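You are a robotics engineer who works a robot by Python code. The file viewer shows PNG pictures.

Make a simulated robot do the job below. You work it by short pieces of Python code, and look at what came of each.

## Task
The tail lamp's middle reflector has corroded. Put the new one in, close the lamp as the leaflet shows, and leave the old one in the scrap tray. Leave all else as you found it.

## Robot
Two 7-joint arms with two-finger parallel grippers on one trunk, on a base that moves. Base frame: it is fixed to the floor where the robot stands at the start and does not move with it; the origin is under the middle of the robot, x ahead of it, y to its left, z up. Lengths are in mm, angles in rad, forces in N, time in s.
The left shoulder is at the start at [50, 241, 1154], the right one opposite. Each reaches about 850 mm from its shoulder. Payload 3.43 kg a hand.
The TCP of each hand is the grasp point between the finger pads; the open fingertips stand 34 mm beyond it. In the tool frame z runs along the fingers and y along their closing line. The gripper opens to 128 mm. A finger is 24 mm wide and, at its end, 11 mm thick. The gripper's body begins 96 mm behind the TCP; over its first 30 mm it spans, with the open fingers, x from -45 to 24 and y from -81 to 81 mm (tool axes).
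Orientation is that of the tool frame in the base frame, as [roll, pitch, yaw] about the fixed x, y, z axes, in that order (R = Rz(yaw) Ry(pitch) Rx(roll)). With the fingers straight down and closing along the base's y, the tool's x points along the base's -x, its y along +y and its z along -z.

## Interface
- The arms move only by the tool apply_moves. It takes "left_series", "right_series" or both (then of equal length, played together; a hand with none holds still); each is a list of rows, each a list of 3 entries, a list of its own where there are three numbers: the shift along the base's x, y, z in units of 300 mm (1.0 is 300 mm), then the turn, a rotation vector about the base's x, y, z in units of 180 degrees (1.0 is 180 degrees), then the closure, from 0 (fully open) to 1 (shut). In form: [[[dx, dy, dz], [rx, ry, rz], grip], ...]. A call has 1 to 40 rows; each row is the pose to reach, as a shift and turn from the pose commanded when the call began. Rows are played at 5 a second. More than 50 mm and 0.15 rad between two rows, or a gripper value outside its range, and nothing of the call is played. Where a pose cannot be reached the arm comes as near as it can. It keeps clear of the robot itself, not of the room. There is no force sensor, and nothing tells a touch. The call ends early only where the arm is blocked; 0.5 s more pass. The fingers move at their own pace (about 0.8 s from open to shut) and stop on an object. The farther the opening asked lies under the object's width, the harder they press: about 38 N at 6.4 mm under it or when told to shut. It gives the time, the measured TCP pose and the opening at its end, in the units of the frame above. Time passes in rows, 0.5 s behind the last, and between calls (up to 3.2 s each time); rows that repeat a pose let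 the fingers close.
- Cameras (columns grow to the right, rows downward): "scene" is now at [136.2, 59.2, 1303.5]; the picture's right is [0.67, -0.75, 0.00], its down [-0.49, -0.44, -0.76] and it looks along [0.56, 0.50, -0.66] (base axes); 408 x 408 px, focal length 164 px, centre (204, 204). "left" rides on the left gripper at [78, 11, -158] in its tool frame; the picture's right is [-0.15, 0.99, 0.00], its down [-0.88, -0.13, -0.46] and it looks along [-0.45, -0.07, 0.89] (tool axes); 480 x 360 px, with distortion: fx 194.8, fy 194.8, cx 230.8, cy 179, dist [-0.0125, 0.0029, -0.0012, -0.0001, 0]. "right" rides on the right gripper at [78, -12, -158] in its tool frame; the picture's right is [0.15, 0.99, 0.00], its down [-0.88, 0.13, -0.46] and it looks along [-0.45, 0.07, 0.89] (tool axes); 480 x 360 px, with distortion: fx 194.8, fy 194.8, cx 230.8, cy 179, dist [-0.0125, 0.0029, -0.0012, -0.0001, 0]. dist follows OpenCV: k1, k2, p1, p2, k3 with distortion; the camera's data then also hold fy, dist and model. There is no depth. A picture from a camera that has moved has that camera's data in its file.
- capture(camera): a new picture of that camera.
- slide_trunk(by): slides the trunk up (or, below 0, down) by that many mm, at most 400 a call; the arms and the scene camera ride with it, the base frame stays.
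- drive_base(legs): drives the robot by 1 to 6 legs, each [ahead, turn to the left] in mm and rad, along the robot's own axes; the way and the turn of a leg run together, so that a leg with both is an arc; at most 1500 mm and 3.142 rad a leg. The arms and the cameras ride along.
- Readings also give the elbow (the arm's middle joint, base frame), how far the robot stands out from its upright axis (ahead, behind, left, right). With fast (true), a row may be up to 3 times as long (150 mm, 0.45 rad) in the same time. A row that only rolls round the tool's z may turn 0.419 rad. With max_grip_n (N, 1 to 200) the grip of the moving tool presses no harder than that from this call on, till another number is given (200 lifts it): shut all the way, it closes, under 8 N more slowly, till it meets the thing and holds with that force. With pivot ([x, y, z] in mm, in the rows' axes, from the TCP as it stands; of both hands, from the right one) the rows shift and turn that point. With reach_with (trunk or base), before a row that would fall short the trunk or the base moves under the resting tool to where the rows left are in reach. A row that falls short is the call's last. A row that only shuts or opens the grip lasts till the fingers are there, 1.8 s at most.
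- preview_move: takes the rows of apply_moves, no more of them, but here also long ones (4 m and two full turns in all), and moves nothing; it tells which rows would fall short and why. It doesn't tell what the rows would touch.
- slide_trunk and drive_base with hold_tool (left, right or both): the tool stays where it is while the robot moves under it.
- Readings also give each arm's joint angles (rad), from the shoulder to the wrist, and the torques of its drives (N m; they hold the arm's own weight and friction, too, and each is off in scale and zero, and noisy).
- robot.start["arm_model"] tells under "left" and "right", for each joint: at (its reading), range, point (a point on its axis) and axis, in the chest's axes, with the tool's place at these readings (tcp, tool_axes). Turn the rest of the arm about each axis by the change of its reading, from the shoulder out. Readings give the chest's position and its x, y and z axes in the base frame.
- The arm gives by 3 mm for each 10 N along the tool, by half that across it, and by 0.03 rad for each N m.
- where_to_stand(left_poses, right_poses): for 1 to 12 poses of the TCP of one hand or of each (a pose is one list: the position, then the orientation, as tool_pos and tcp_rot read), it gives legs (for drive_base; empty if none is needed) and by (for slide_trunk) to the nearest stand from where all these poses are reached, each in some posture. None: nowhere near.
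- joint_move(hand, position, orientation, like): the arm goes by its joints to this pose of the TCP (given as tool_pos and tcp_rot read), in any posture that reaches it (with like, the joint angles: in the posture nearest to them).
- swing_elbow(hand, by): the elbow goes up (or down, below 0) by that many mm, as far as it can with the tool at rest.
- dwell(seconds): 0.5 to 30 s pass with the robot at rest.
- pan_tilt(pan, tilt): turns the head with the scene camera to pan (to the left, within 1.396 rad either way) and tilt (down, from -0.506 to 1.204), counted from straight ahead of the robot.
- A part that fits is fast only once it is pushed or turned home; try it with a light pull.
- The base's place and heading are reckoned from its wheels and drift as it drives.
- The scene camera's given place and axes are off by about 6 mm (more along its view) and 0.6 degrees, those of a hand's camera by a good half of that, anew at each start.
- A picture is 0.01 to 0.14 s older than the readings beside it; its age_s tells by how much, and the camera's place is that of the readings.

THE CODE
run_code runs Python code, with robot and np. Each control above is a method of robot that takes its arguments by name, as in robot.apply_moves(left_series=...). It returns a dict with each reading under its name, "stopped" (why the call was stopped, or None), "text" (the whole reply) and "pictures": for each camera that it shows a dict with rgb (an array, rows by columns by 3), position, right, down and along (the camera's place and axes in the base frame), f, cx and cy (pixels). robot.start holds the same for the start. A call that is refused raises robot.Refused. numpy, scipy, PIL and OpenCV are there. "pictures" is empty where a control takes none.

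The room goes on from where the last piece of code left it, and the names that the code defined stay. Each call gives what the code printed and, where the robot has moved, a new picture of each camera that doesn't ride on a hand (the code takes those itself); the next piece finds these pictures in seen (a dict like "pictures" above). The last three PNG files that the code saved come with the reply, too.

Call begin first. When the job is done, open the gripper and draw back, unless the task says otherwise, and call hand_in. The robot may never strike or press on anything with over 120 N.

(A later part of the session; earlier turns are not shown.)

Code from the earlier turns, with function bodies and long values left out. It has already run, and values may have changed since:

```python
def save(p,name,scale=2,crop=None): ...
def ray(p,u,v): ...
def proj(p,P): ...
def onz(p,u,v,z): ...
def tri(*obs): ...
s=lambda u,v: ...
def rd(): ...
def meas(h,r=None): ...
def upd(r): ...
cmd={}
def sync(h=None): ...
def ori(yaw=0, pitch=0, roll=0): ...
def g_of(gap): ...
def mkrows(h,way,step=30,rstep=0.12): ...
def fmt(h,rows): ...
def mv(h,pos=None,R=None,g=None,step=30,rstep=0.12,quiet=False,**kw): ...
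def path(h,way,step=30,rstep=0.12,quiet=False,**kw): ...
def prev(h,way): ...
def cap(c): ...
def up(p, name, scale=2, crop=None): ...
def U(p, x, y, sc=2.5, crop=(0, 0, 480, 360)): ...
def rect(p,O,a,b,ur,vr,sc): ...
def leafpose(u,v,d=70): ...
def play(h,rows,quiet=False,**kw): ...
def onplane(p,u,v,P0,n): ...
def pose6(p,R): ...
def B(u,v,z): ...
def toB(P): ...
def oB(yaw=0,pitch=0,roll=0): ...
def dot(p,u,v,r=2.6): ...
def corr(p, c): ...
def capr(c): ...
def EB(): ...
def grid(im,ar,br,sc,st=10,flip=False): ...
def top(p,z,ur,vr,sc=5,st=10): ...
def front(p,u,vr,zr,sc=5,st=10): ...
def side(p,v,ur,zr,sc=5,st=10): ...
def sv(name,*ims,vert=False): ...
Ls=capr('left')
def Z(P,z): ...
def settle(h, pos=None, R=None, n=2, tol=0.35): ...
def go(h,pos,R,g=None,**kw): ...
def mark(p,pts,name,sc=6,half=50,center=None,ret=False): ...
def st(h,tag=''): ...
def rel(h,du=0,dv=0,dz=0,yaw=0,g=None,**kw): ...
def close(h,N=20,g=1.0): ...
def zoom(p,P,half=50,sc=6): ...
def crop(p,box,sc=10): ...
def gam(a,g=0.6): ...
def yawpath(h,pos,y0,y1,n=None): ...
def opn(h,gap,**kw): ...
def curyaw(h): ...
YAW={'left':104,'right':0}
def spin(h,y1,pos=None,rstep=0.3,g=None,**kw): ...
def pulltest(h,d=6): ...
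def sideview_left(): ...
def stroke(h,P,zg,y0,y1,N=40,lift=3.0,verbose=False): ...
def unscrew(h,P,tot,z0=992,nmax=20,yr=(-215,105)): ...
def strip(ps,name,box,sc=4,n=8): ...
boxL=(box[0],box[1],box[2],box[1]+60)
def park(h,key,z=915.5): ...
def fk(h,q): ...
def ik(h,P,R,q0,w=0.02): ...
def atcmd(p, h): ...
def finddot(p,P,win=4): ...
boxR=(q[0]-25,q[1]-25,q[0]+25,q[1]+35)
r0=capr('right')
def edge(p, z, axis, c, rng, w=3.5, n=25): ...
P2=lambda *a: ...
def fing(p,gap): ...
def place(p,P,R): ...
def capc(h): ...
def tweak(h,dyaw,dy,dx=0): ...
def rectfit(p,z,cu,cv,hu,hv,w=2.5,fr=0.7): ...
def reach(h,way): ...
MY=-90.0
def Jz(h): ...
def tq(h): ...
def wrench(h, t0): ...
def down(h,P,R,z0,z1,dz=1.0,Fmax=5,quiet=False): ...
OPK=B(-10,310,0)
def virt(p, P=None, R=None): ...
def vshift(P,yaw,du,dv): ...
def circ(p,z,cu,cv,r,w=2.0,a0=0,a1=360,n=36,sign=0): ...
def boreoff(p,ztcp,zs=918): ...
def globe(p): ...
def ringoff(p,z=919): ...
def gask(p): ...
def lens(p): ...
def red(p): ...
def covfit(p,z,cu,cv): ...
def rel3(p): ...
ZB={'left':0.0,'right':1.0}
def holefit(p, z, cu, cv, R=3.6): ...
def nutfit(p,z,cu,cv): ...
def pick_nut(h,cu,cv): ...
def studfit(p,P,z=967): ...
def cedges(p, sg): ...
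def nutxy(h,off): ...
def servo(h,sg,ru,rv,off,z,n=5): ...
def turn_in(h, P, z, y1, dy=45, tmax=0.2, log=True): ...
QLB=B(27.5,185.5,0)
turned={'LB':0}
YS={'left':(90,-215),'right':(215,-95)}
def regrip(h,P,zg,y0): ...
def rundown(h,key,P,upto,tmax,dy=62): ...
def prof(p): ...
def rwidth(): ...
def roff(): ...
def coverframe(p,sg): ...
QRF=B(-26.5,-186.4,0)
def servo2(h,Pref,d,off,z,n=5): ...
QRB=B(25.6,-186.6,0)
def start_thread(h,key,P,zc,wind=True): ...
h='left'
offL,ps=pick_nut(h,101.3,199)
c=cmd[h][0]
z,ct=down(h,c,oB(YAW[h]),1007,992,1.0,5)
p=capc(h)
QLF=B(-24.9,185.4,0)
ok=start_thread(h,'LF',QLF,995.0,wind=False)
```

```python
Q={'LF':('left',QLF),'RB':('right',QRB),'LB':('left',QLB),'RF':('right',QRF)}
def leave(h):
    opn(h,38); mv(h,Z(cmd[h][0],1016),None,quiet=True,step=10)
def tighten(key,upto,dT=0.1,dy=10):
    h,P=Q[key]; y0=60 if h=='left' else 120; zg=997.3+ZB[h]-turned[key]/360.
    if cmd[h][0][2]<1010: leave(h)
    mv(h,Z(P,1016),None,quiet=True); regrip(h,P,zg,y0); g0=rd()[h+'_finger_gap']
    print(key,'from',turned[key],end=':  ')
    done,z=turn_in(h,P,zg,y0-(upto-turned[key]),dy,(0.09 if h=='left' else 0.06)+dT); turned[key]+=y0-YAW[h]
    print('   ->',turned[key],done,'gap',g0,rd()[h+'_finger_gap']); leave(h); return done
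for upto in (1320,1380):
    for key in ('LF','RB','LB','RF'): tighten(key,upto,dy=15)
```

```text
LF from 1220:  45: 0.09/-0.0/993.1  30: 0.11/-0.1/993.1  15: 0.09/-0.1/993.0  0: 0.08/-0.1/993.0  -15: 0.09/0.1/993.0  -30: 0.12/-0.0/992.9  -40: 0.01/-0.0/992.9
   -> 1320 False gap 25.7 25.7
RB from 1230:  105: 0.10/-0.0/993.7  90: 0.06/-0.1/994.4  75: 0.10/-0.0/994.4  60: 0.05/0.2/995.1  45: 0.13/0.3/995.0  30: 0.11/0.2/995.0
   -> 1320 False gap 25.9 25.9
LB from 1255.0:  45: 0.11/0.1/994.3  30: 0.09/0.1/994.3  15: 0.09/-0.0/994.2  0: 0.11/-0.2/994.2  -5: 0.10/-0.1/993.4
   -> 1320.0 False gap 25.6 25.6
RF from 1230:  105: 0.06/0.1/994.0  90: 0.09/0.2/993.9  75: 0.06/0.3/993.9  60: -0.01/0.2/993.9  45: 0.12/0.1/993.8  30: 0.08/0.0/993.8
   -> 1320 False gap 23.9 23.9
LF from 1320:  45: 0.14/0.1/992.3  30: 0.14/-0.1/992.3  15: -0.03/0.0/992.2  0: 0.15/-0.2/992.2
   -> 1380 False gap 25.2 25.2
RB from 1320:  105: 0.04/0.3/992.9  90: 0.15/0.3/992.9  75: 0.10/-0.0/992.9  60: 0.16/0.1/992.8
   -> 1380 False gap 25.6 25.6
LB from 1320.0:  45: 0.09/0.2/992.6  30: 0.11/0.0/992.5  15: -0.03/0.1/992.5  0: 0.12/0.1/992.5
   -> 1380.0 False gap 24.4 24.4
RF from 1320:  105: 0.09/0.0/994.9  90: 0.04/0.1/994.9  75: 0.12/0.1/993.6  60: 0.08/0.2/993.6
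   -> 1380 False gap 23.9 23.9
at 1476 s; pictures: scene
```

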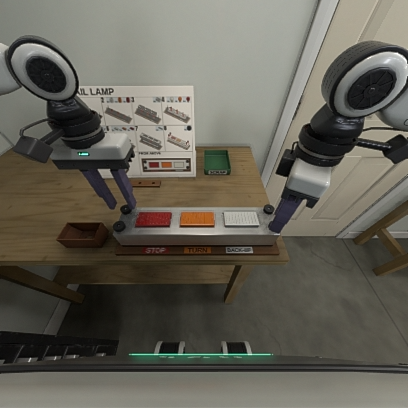

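```python
for key in ('LB','RF','LF','RB'): tighten(key,1445,dT=0.16,dy=8)
```

```text
LB from 1380.0:  52: 0.16/-0.1/992.8  44: 0.16/0.1/992.8  36: 0.18/0.1/992.8  28: 0.03/0.2/992.8  20: 0.20/-0.0/992.8  12: 0.22/0.3/992.8  4: 0.21/0.0/992.8  -4: 0.24/0.2/992.7  -5: 0.24/0.3/992.7
   -> 1445.0 False gap 25.8 25.8
RF from 1380:  112: 0.10/0.2/994.4  104: 0.15/0.3/994.4  96: 0.23/0.2/993.3
   -> 1404 True gap 25.7 25.7
LF from 1380:  52: 0.12/0.2/992.8  44: 0.13/0.2/992.8  36: 0.15/0.2/992.7  28: 0.16/0.0/992.7  20: 0.17/0.2/992.7  12: 0.18/0.0/992.4  4: 0.19/0.2/992.4  -4: 0.20/-0.1/992.4  -5: 0.19/0.2/992.4
   -> 1445 False gap 23.7 23.7
RB from 1380:  112: 0.10/0.1/993.7  104: 0.13/0.1/993.7  96: 0.11/0.3/993.7  88: 0.18/0.1/993.7  80: 0.17/0.3/993.7  72: 0.16/0.4/993.7  64: 0.22/0.2/993.7  56: 0.20/0.4/993.6  55: 0.15/0.5/993.6
   -> 1445 False gap 25.6 25.6
at 1518 s; pictures: scene
```

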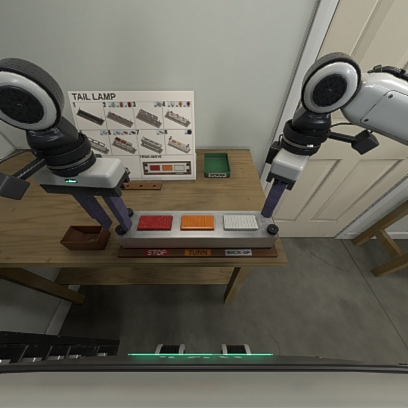

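```python
tighten('RF',1445,dT=0.21,dy=5)
print(turned)
```

```text
RF from 1404:  115: 0.13/0.2/993.9  110: 0.16/0.2/993.9  105: 0.20/0.4/993.8  100: 0.23/0.4/993.8  95: 0.16/0.2/993.8  90: 0.27/0.4/993.8  85: 0.22/0.4/993.8  80: 0.16/0.4/993.8  79: 0.20/0.5/993.8
   -> 1445 False gap 24.8 24.8
{'LB': 1445.0, 'RF': 1445, 'RB': 1445, 'LF': 1445}
at 1530 s; pictures: scene
```

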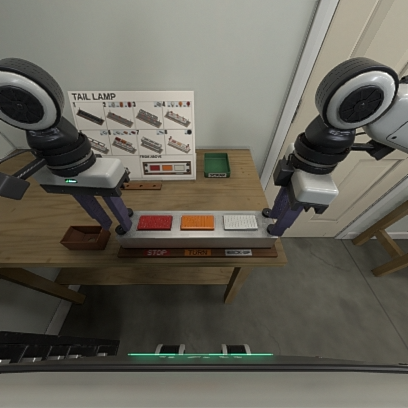

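```python
for key in ('LF','RB','LB','RF'): tighten(key,1460,dT=0.2,dy=5)
for h in ('left','right'): mv(h,Z(cmd[h][0],1050),None,quiet=True)
spin('left',-90,g=g_of(100)); Ls5=sideview_left()
h='right'; mv(h,B(0,-260,1070),None,g_of(100),quiet=True); spin(h,90); mv(h,B(0,-275,1015),oB(90,45),quiet=True); r5=capr(h); mv(h,B(0,-260,1070),oB(90),quiet=True)
sv('a.png',side(Ls,193,(-60,60),(880,990),6),side(Ls5,193,(-60,60),(880,990),6)); sv('b.png',side(r0,-193,(-60,60),(880,990),6),side(r5,-193,(-60,60),(880,990),6))
```

```text
LF from 1445:  55: 0.25/0.5/992.6  50: 0.25/0.2/992.6  45: 0.27/0.3/992.5
   -> 1460 False gap 25.7 25.7
RB from 1445:  115: 0.18/0.2/992.6  110: 0.16/0.6/992.6  105: 0.17/0.6/992.6
   -> 1460 False gap 24.4 24.1
LB from 1445.0:  55: 0.23/0.2/993.0  50: 0.23/0.4/993.0  45: 0.20/0.1/993.0
   -> 1460.0 False gap 24.9 24.9
RF from 1445:  115: 0.12/0.4/994.5  110: 0.16/0.3/994.4  105: 0.20/0.6/994.4
   -> 1460 False gap 25.1 25.1
at 1578 s; pictures: scene, a.png, b.png
```

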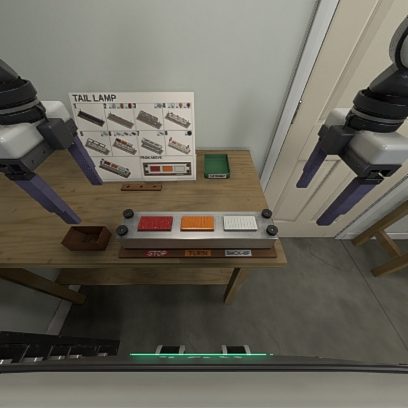

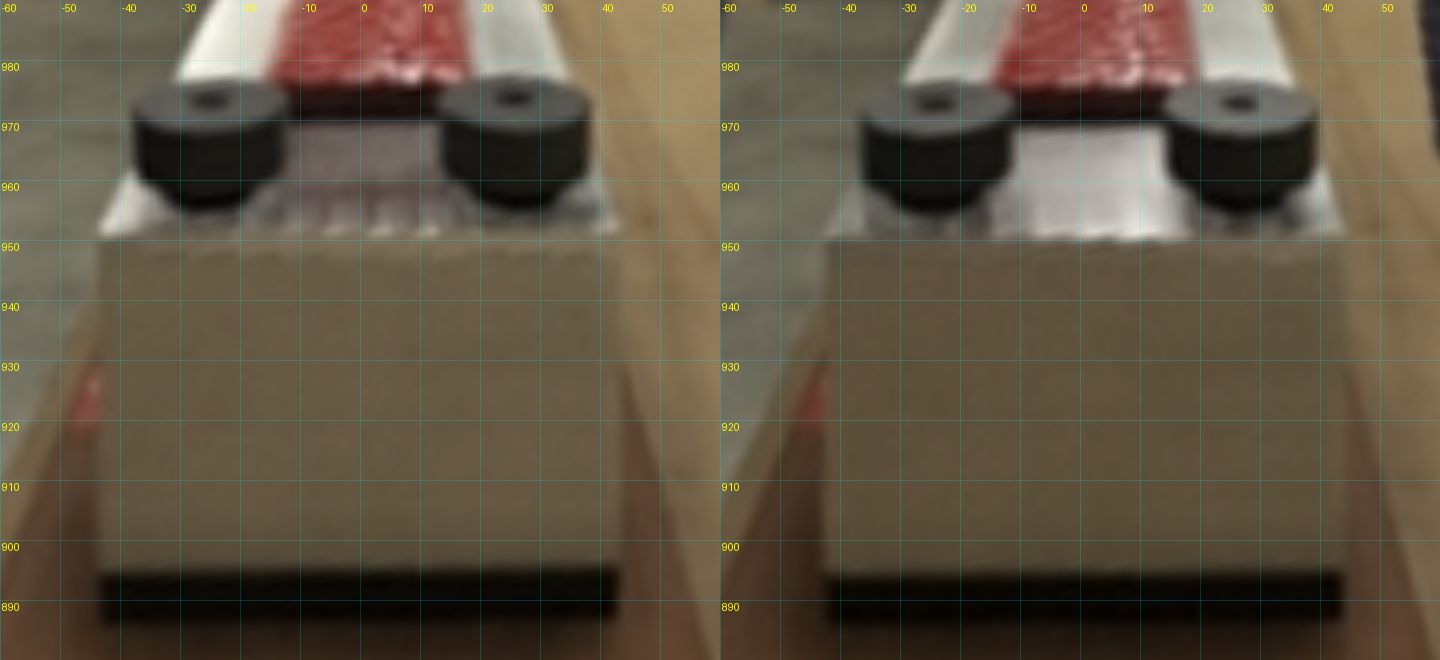

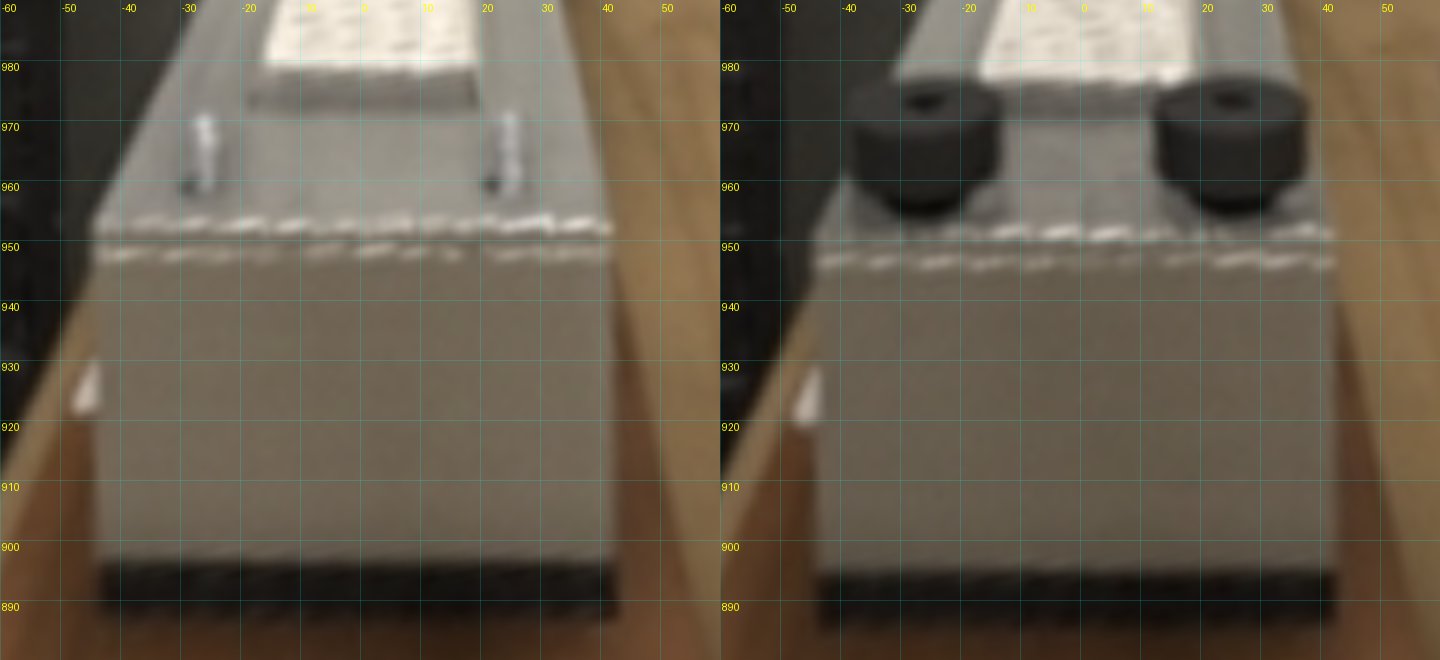

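```python
h='right'; spin(h,0,g=0); 
W=[(B(120,-100,1070),oB(0,10)),(B(260,-90,1040),oB(0,35))]
if reach(h,W): path(h,W,quiet=True)
t1=capr(h); up(t1,'a.png',2)
W=[(B(300,-150,1020),oB(15,45))]
if reach(h,W): path(h,W,quiet=True)
t2=capr(h)
sv('b.png',top(t1,905,(240,480),(-170,40),3,20),top(t2,905,(240,480),(-170,40),3,20))
h='left'; mv(h,Z(OPK,1040),oB(MY),g_of(76),quiet=True); mv(h,Z(OPK,985),oB(MY),quiet=True,step=12); p=capc(h); rectfit(p,924.3,-10,310.5,26.3,48,w=2.5); sv('c.png',top(p,924.3,(-60,40),(240,380),5))
```

```text
u [14.4  -0.11  0.04] [-34.82  -0.12   0.08] v [357.24   0.42   0.04] [263.28  -0.01   0.05] 
   centre [-10.21 310.26] size [49.21 93.96] yaw 0.12
at 1586 s; pictures: scene, a.png, b.png, c.png
```

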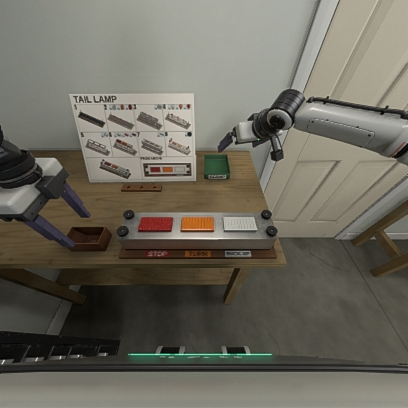

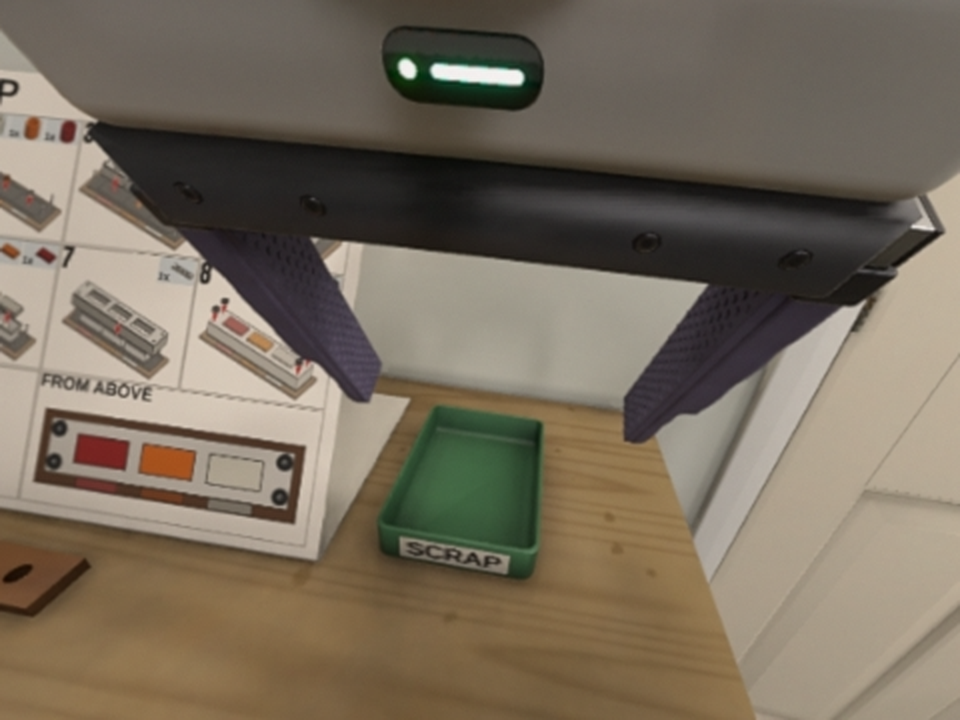

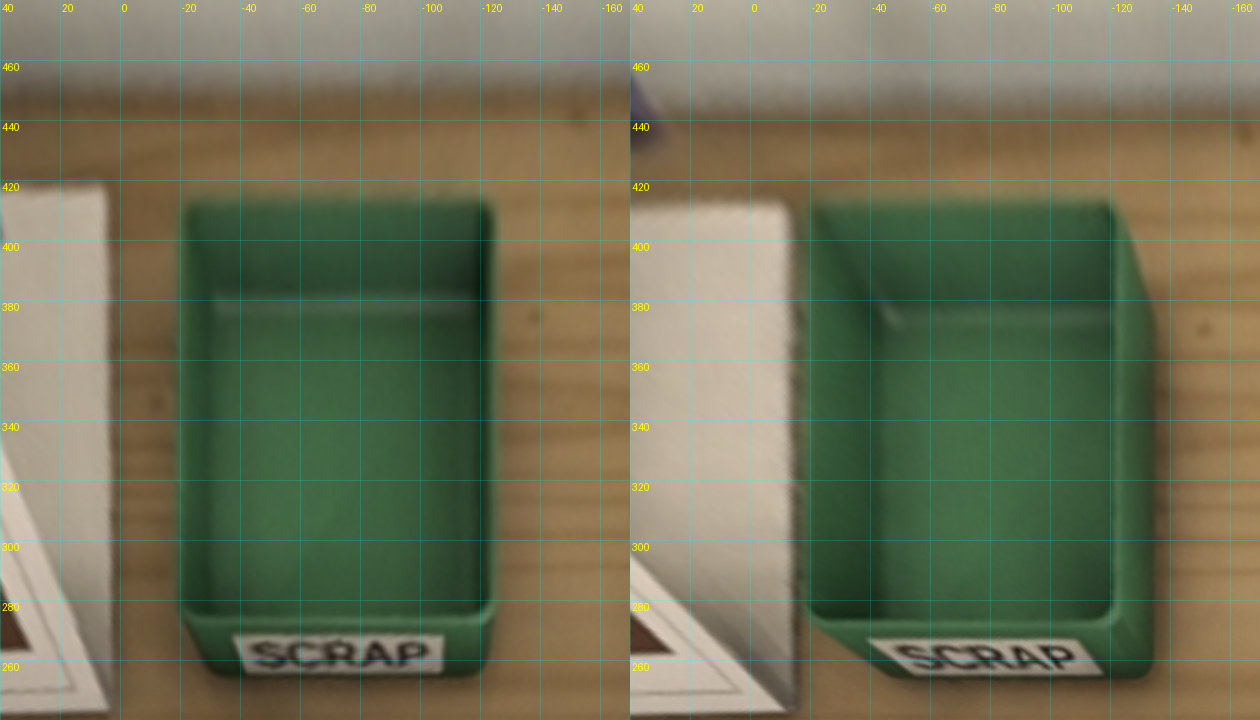

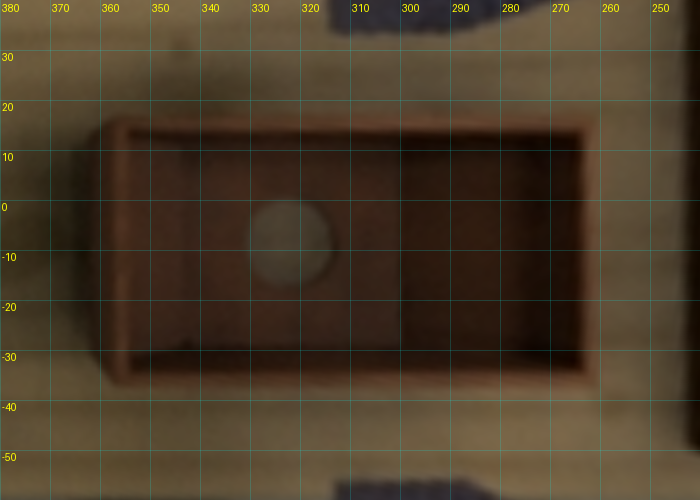

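```python
path('right',[(B(220,-180,1060),oB(10,30)),(B(60,-290,1080),oB(0,10))],quiet=True)
h='left'; HP=B(150,-65,0)
mv(h,B(-10.2,310.3,945),oB(MY),quiet=True,step=10); print(down(h,B(-10.2,310.3,0),oB(MY),940,929.5,5.0,4,quiet=True)); close(h,20); st(h)
mv(h,B(-10.2,310.3,940),None,quiet=True,step=4); mv(h,B(-10.2,310.3,1050),None,quiet=True,step=15)
mv(h,B(120,280,1050),None,quiet=True,step=20); YAW[h]=MY; spin(h,0,rstep=0.2)
W=[(Z(HP,1050),oB(0)),(Z(HP,945),oB(0))]
if reach(h,W+[(Z(HP,927),oB(0))]):
    path(h,W,quiet=True,step=18); z,c=down(h,HP,oB(0),934,925,1.0,4); print(z,c); up(capr(h),'a.png',2)
```

```text
(929.5, False)
 left at [-10.53 309.42 929.4 ] lag [-0.33 -0.88 -0.1 ] [ 0.12 -0.02  0.21] gap 53.5 tq [8.48, -2.31, 5.45, -0.33, 0.06, -0.07, -0.03]
z 933.0 [149.79 -64.31 932.6 ] lag -0.4 F [ 0.7 -1.2  0.1] M [0.3  0.18 0.01]
z 932.0 [149.79 -64.31 932.6 ] lag 0.6 F [ 1.  -0.2 -0.4] M [ 0.02  0.25 -0.03]
z 931.0 [149.82 -64.82 931.2 ] lag 0.2 F [ 0.8 -1.3 -0.1] M [ 0.29  0.19 -0.  ]
z 930.0 [150.27 -64.48 930.  ] lag 0.0 F [ 1.1 -0.1 -0.3] M [-0.01  0.32 -0.02]
z 929.0 [150.21 -65.58 929.4 ] lag 0.4 F [ 0.7 -1.4 -2.3] M [ 0.29  0.24 -0.04]
z 928.0 [150.1  -65.67 929.4 ] lag 1.4 F [-1.1  0.7 -3.2] M [-0.24 -0.15 -0.02]
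z 927.0 [150.1  -65.67 929.4 ] lag 2.4 F [ 0.6 -1.3 -5.5] M [ 0.41  0.29 -0.04]
927.0 True
at 1611 s; pictures: scene, a.png
```

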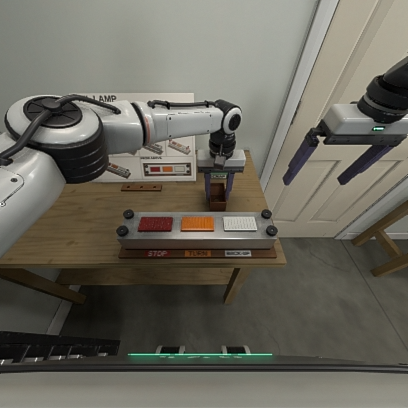

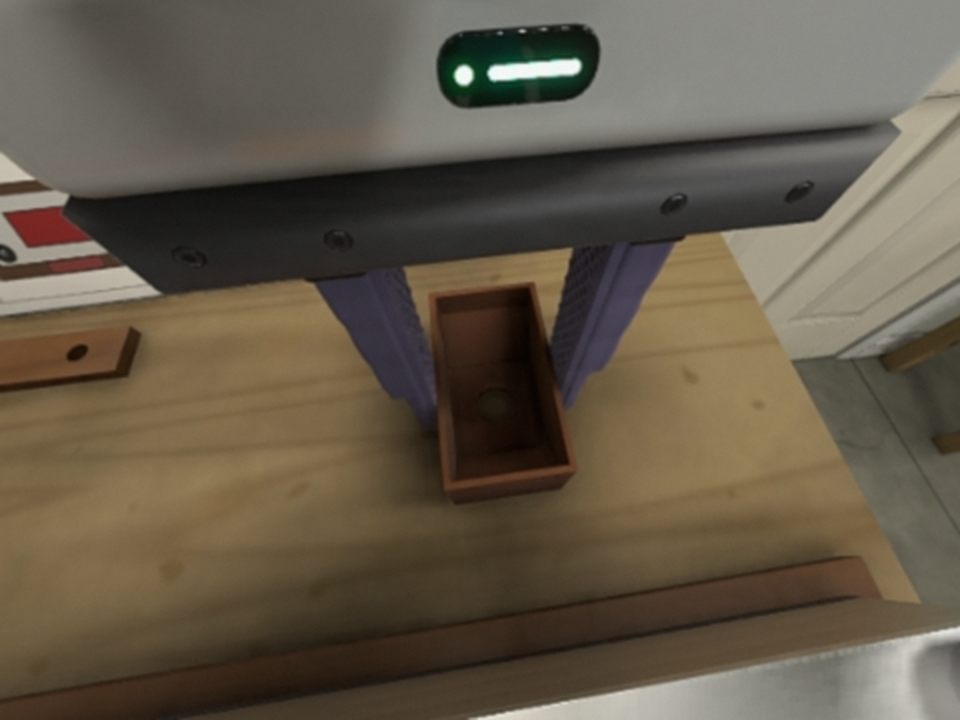

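```python
mv(h,Z(HP,928.7),oB(0),quiet=True); opn(h,74); mv(h,Z(HP,1050),oB(0),quiet=True,step=15); mv(h,B(40,300,1080),oB(0),0,quiet=True)
h='right'; RO=oB(0,30)
print(reach(h,[(B(110,-65,1020),RO),(B(139,-65,933),RO),(B(139,-65,1010),RO),(B(331,-74,1000),RO),(B(331,-74,934),RO)]))
mv(h,B(110,-65,1040),RO,g_of(76),quiet=True); mv(h,B(125,-65,985),RO,quiet=True,step=12); p=capc(h)
cu,cv,_=rectfit(p,925.3,150,-65,48,26.3,w=3); sv('a.png',top(p,925.3,(80,220),(-130,0),5))
```

```text
True
u [197.5    0.35   0.15] [103.37   0.15   0.03] v [-40.19  -0.55   0.08] [-89.38  -0.64   0.07] 
   centre [150.44 -64.78] size [94.13 49.19] yaw -0.25
at 1621 s; pictures: scene, a.png
```

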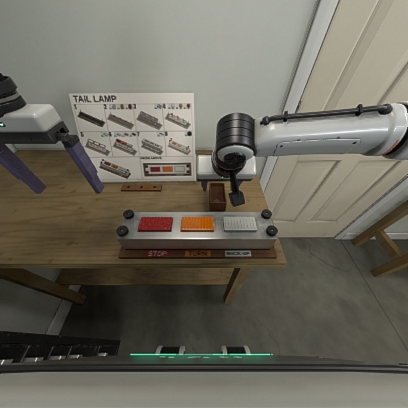

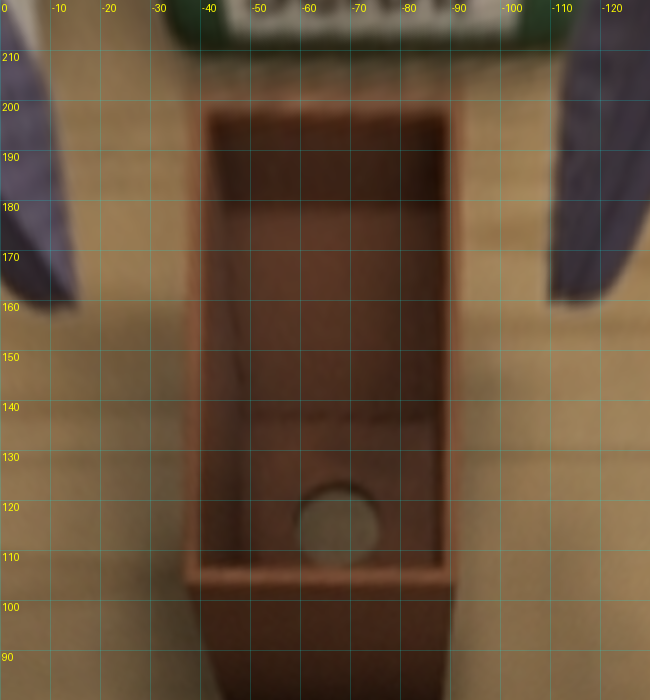

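```python
GPt=B(140,-64.8,0)
mv(h,Z(GPt,960),RO,quiet=True,step=8); print(down(h,GPt,RO,950,935,5.0,5,quiet=True)); close(h,25); st(h)
mv(h,Z(GPt,945),RO,quiet=True,step=4); mv(h,Z(GPt,1000),RO,quiet=True,step=12); pa=capc(h)
TP=B(331,-72.5,0)
mv(h,B(260,-72.5,995),RO,quiet=True,step=15); mv(h,Z(TP,980),RO,quiet=True,step=12); st(h); pb=capc(h); up(pa,'a.png',1.5); up(pb,'b.png',2); sv('c.png',top(pb,906,(240,480),(-170,40),3,20))
```

```text
(935, False)
 right at [140.23 -65.42 933.1 ] lag [ 0.23 -0.62 -1.9 ] [ 0.29 -0.1   0.27] gap 53.1 tq [12.56, 0.13, 7.84, -0.45, -0.43, 0.05, 0.0]
 right at [331.06 -72.38 978.  ] lag [ 0.06  0.12 -2.  ] [ 0.34 -0.03  0.3 ] gap 53.1 tq [17.11, 0.84, 5.07, -0.22, -0.38, 0.6, 0.06]
at 1634 s; pictures: scene, a.png, b.png, c.png
```

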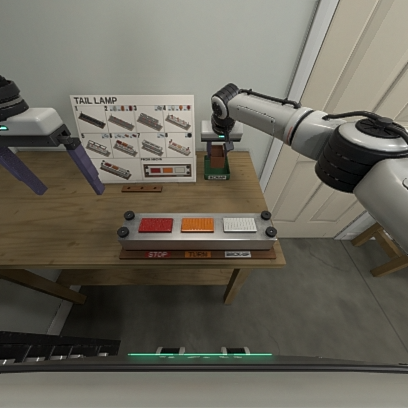

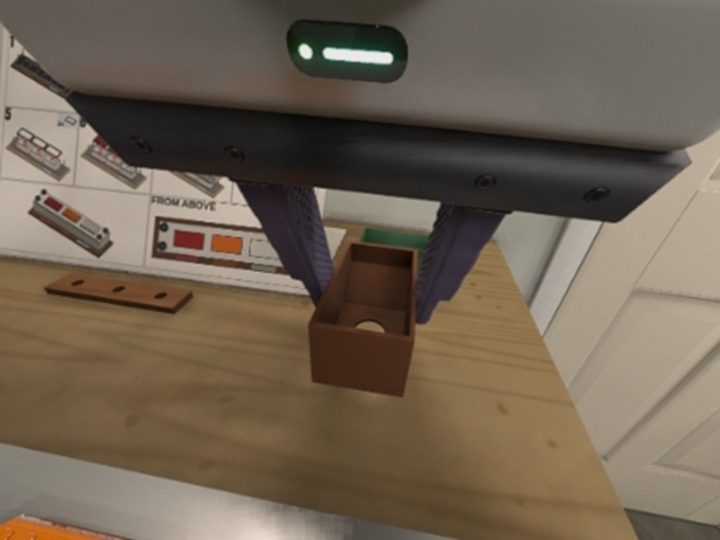

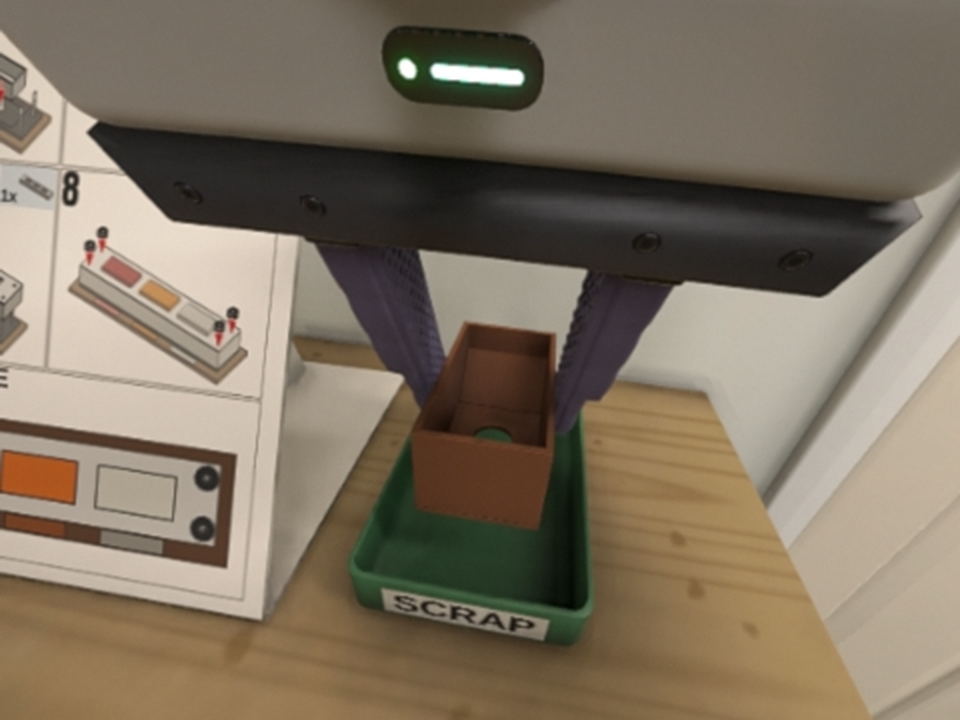

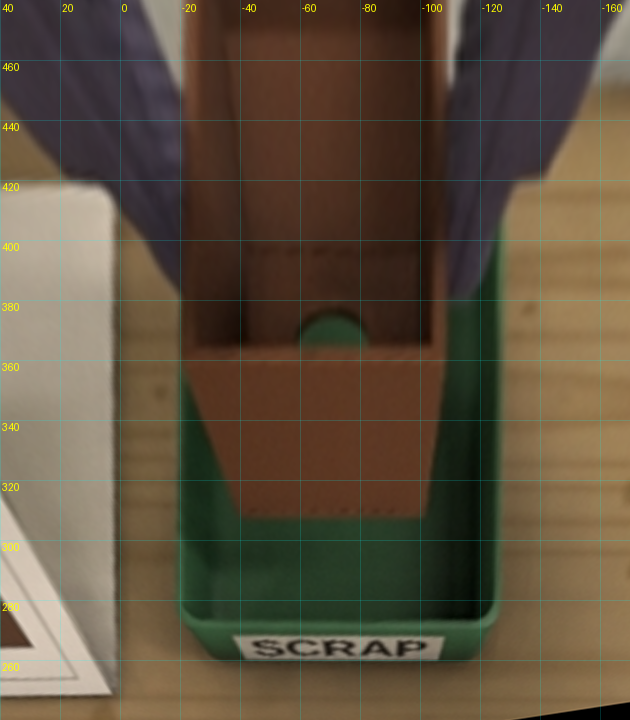

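```python
z,c=down(h,TP,RO,970,946,4.0,6,quiet=True); print(z,c)
if not c: z,c=down(h,TP,RO,944,932,1.0,4); print(z,c)
up(capc(h),'a.png',2)
if c and z<942:
    mv(h,Z(TP,z+1),RO,quiet=True); opn(h,64); pa=capc(h)
    mv(h,B(320,-72.5,985),RO,quiet=True,step=8); mv(h,B(260,-90,1040),oB(0,35),quiet=True,step=15); opn(h,128); pb=capr(h); up(pb,'b.png',2)
```

```text
946 False
z 943.0 [331.36 -72.42 941.3 ] lag -1.7 F [2.2 1.1 0.3] M [-0.25  0.46 -0.08]
z 942.0 [331.53 -72.65 941.2 ] lag -0.8 F [2.9 1.6 0. ] M [-0.22  0.61 -0.01]
z 941.0 [331.4  -72.12 939.5 ] lag -1.5 F [-0.5  0.3  0.4] M [-0.1  -0.02 -0.05]
z 940.0 [330.66 -73.03 939.6 ] lag -0.4 F [-0.4  0.9  1.6] M [-0.23  0.1  -0.17]
z 939.0 [330.73 -72.53 938.2 ] lag -0.8 F [2.1 1.3 0.9] M [-0.17  0.68 -0.03]
z 938.0 [330.75 -72.43 938.1 ] lag 0.1 F [ 3.7  1.6 -0.1] M [-0.3   0.82 -0.01]
z 937.0 [331.5  -72.14 937.5 ] lag 0.5 F [ 2.   1.  -1.6] M [-0.18  0.51 -0.05]
z 936.0 [331.4  -72.12 937.5 ] lag 1.5 F [ 4.6  1.6 -4.2] M [-0.28  0.93 -0.09]
936.0 True
at 1649 s; pictures: scene, a.png, b.png
```

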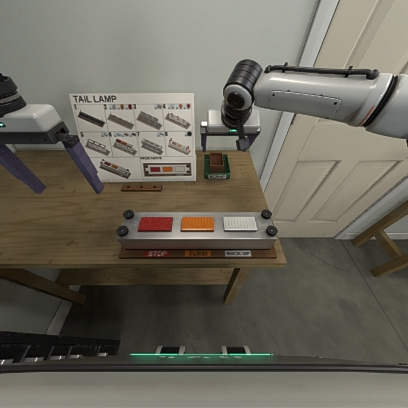

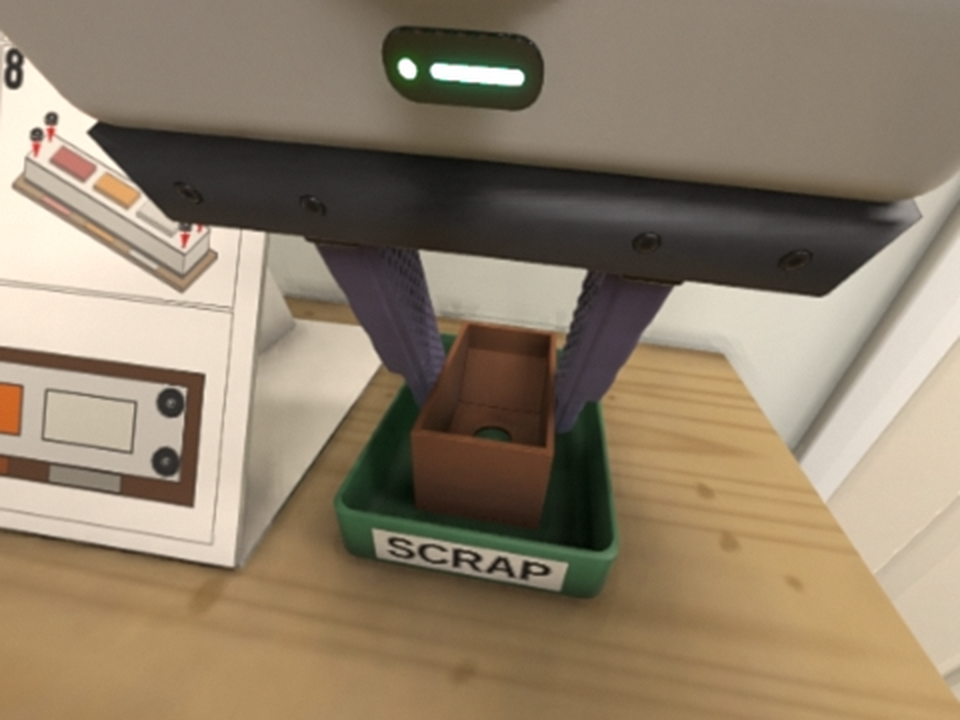

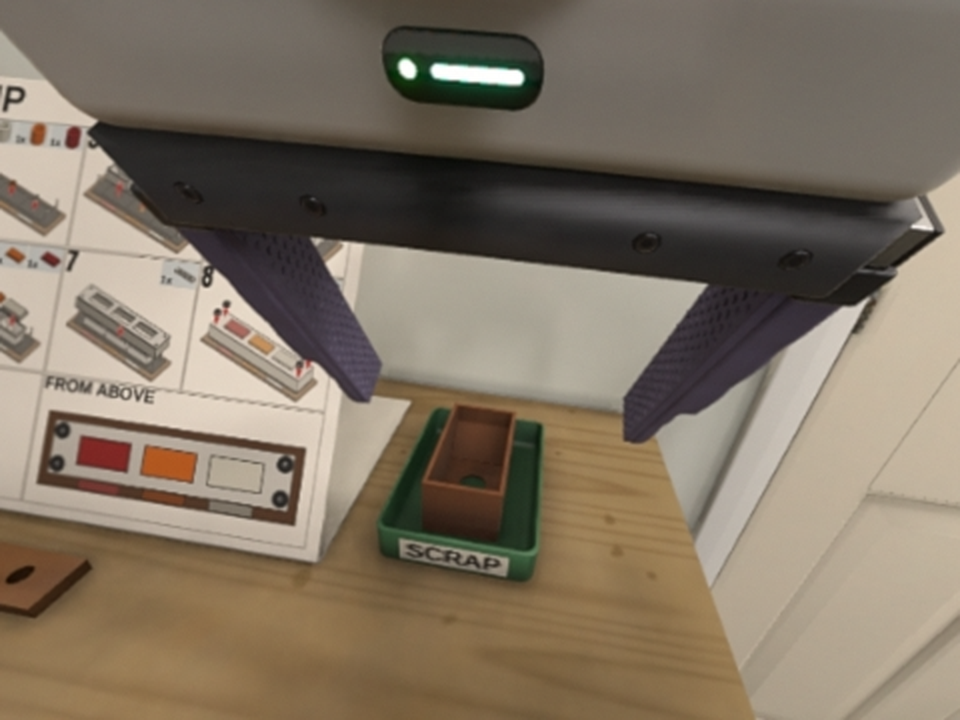

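```python
path('right',[(B(150,-190,1090),oB(0,20)),(B(-20,-300,1130),oB(0,0))],quiet=True)
mv('left',B(60,60,1110),oB(0),quiet=True); pf=capr('left'); sv('a.png',top(pf,958,(-90,130),(-240,240),3,1000))
mv('left',B(-20,320,1110),oB(0),quiet=True)
upd(robot.dwell(seconds=2)); S9=cap('scene'); save(S9,'b.png',4,(0,70,320,290)); print(rd()['text'])
```

```text
clock: 1658.9
left_tool_pos: [430.9, 650.2, 1109.0]
left_tcp_rot: [-3.142, -0.002, -2.998]
left_finger_gap: 128.0
left_joint angles: [2.328, 1.178, -1.923, 1.948, 1.963, -1.799, 0.77]
left_joint torques: [8.01, -4.93, 5.2, -2.19, 0.09, -0.08, -0.04]
left_elbow: [186.1, 804.0, 1270.2]
right_tool_pos: [521.1, 36.5, 1129.5]
right_tcp_rot: [3.14, -0.003, -2.996]
right_finger_gap: 127.4
right_joint angles: [2.049, 1.063, -1.539, 1.927, 1.963, -1.902, 0.925]
right_joint torques: [8.58, -2.79, 6.57, -1.83, 0.02, -0.02, 0.05]
right_elbow: [369.4, -202.5, 1261.4]
trunk travel left (down, up): [-356.0, 45.0]
robot x, y, heading: [106.0, 268.0, 0.141]
stands out: [429.0, 280.0, 588.0, 565.0]
chest position: [104.0, 270.1, 1181.9]
chest axes: [[0.9906, 0.1366, 0.0], [-0.1366, 0.9906, 0.0], [0.0, 0.0, 1.0]]
head pan, tilt: [0.002, 0.848]
at 1659 s; pictures: scene, a.png, b.png
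```

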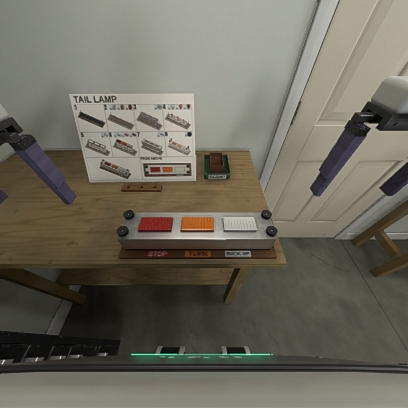

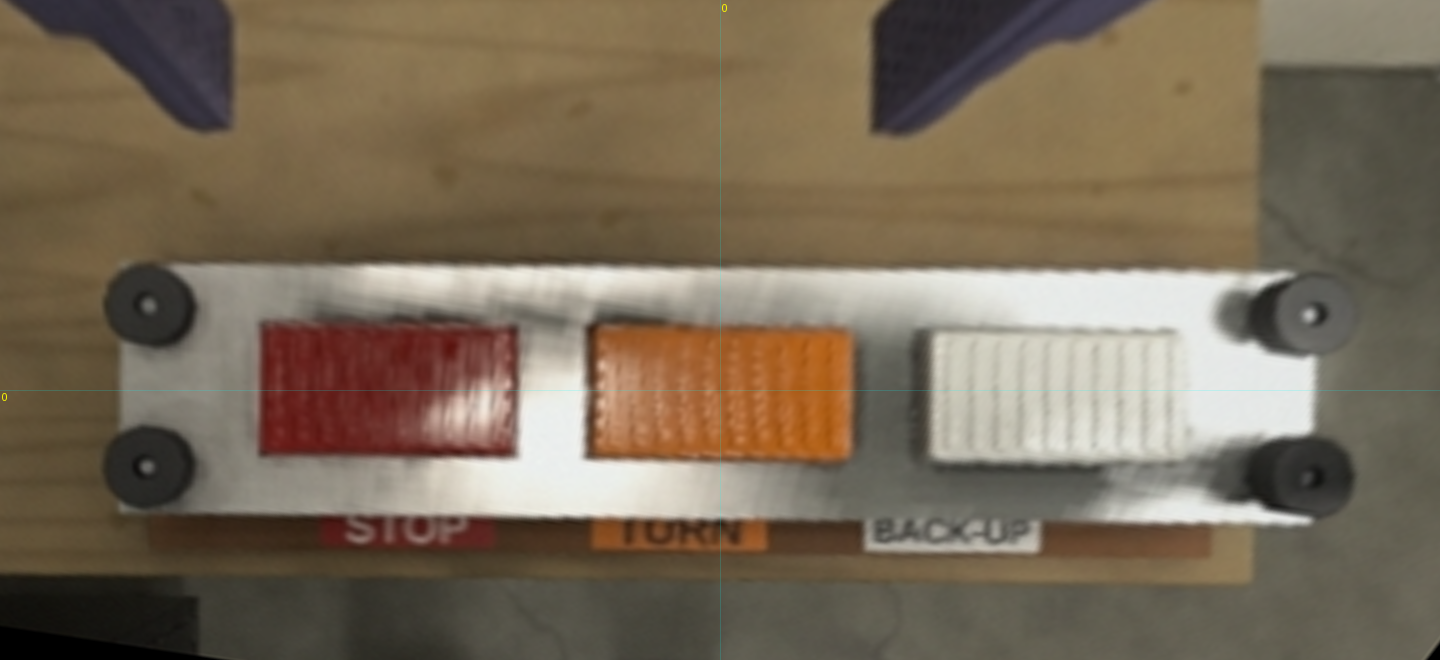

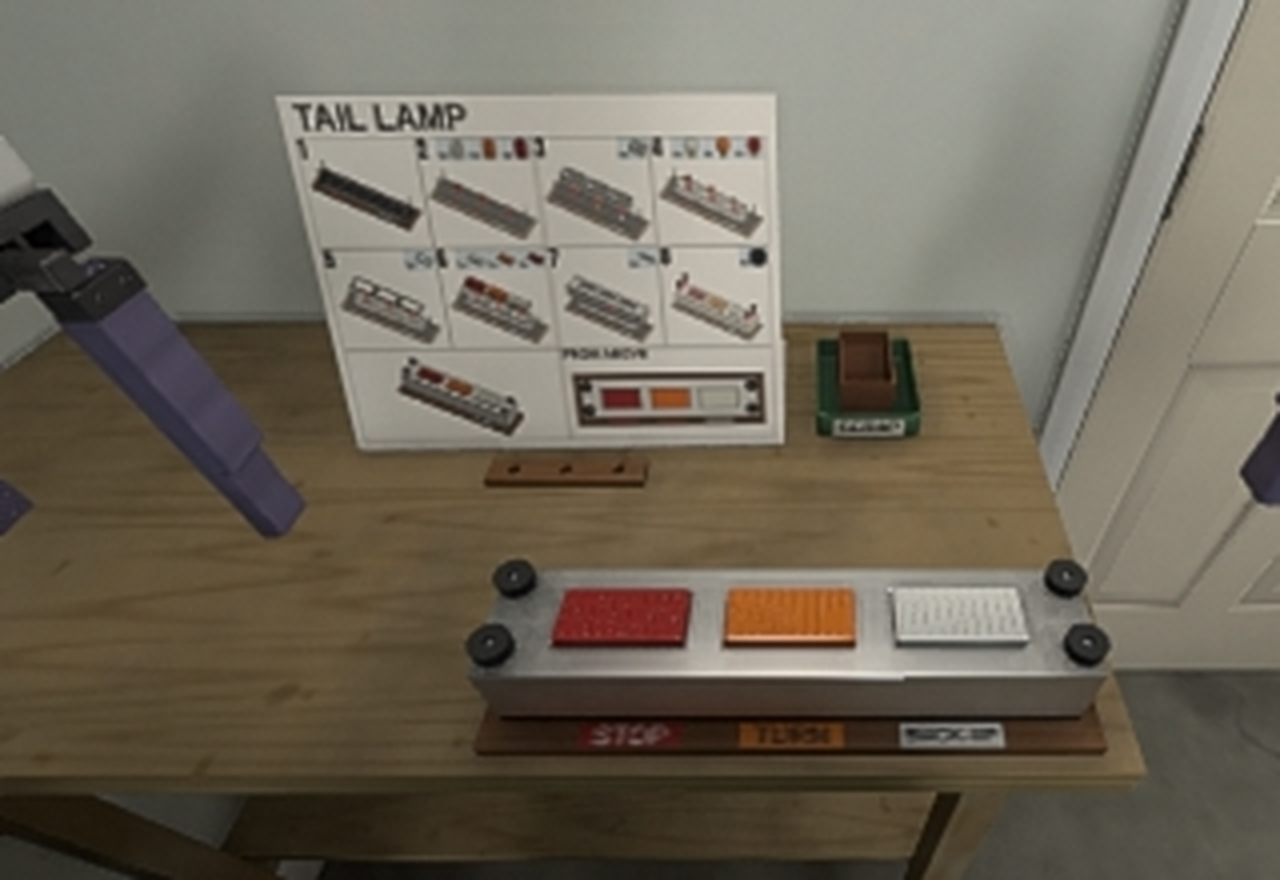

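Request:
hand_in()

```text
Handed in.
```

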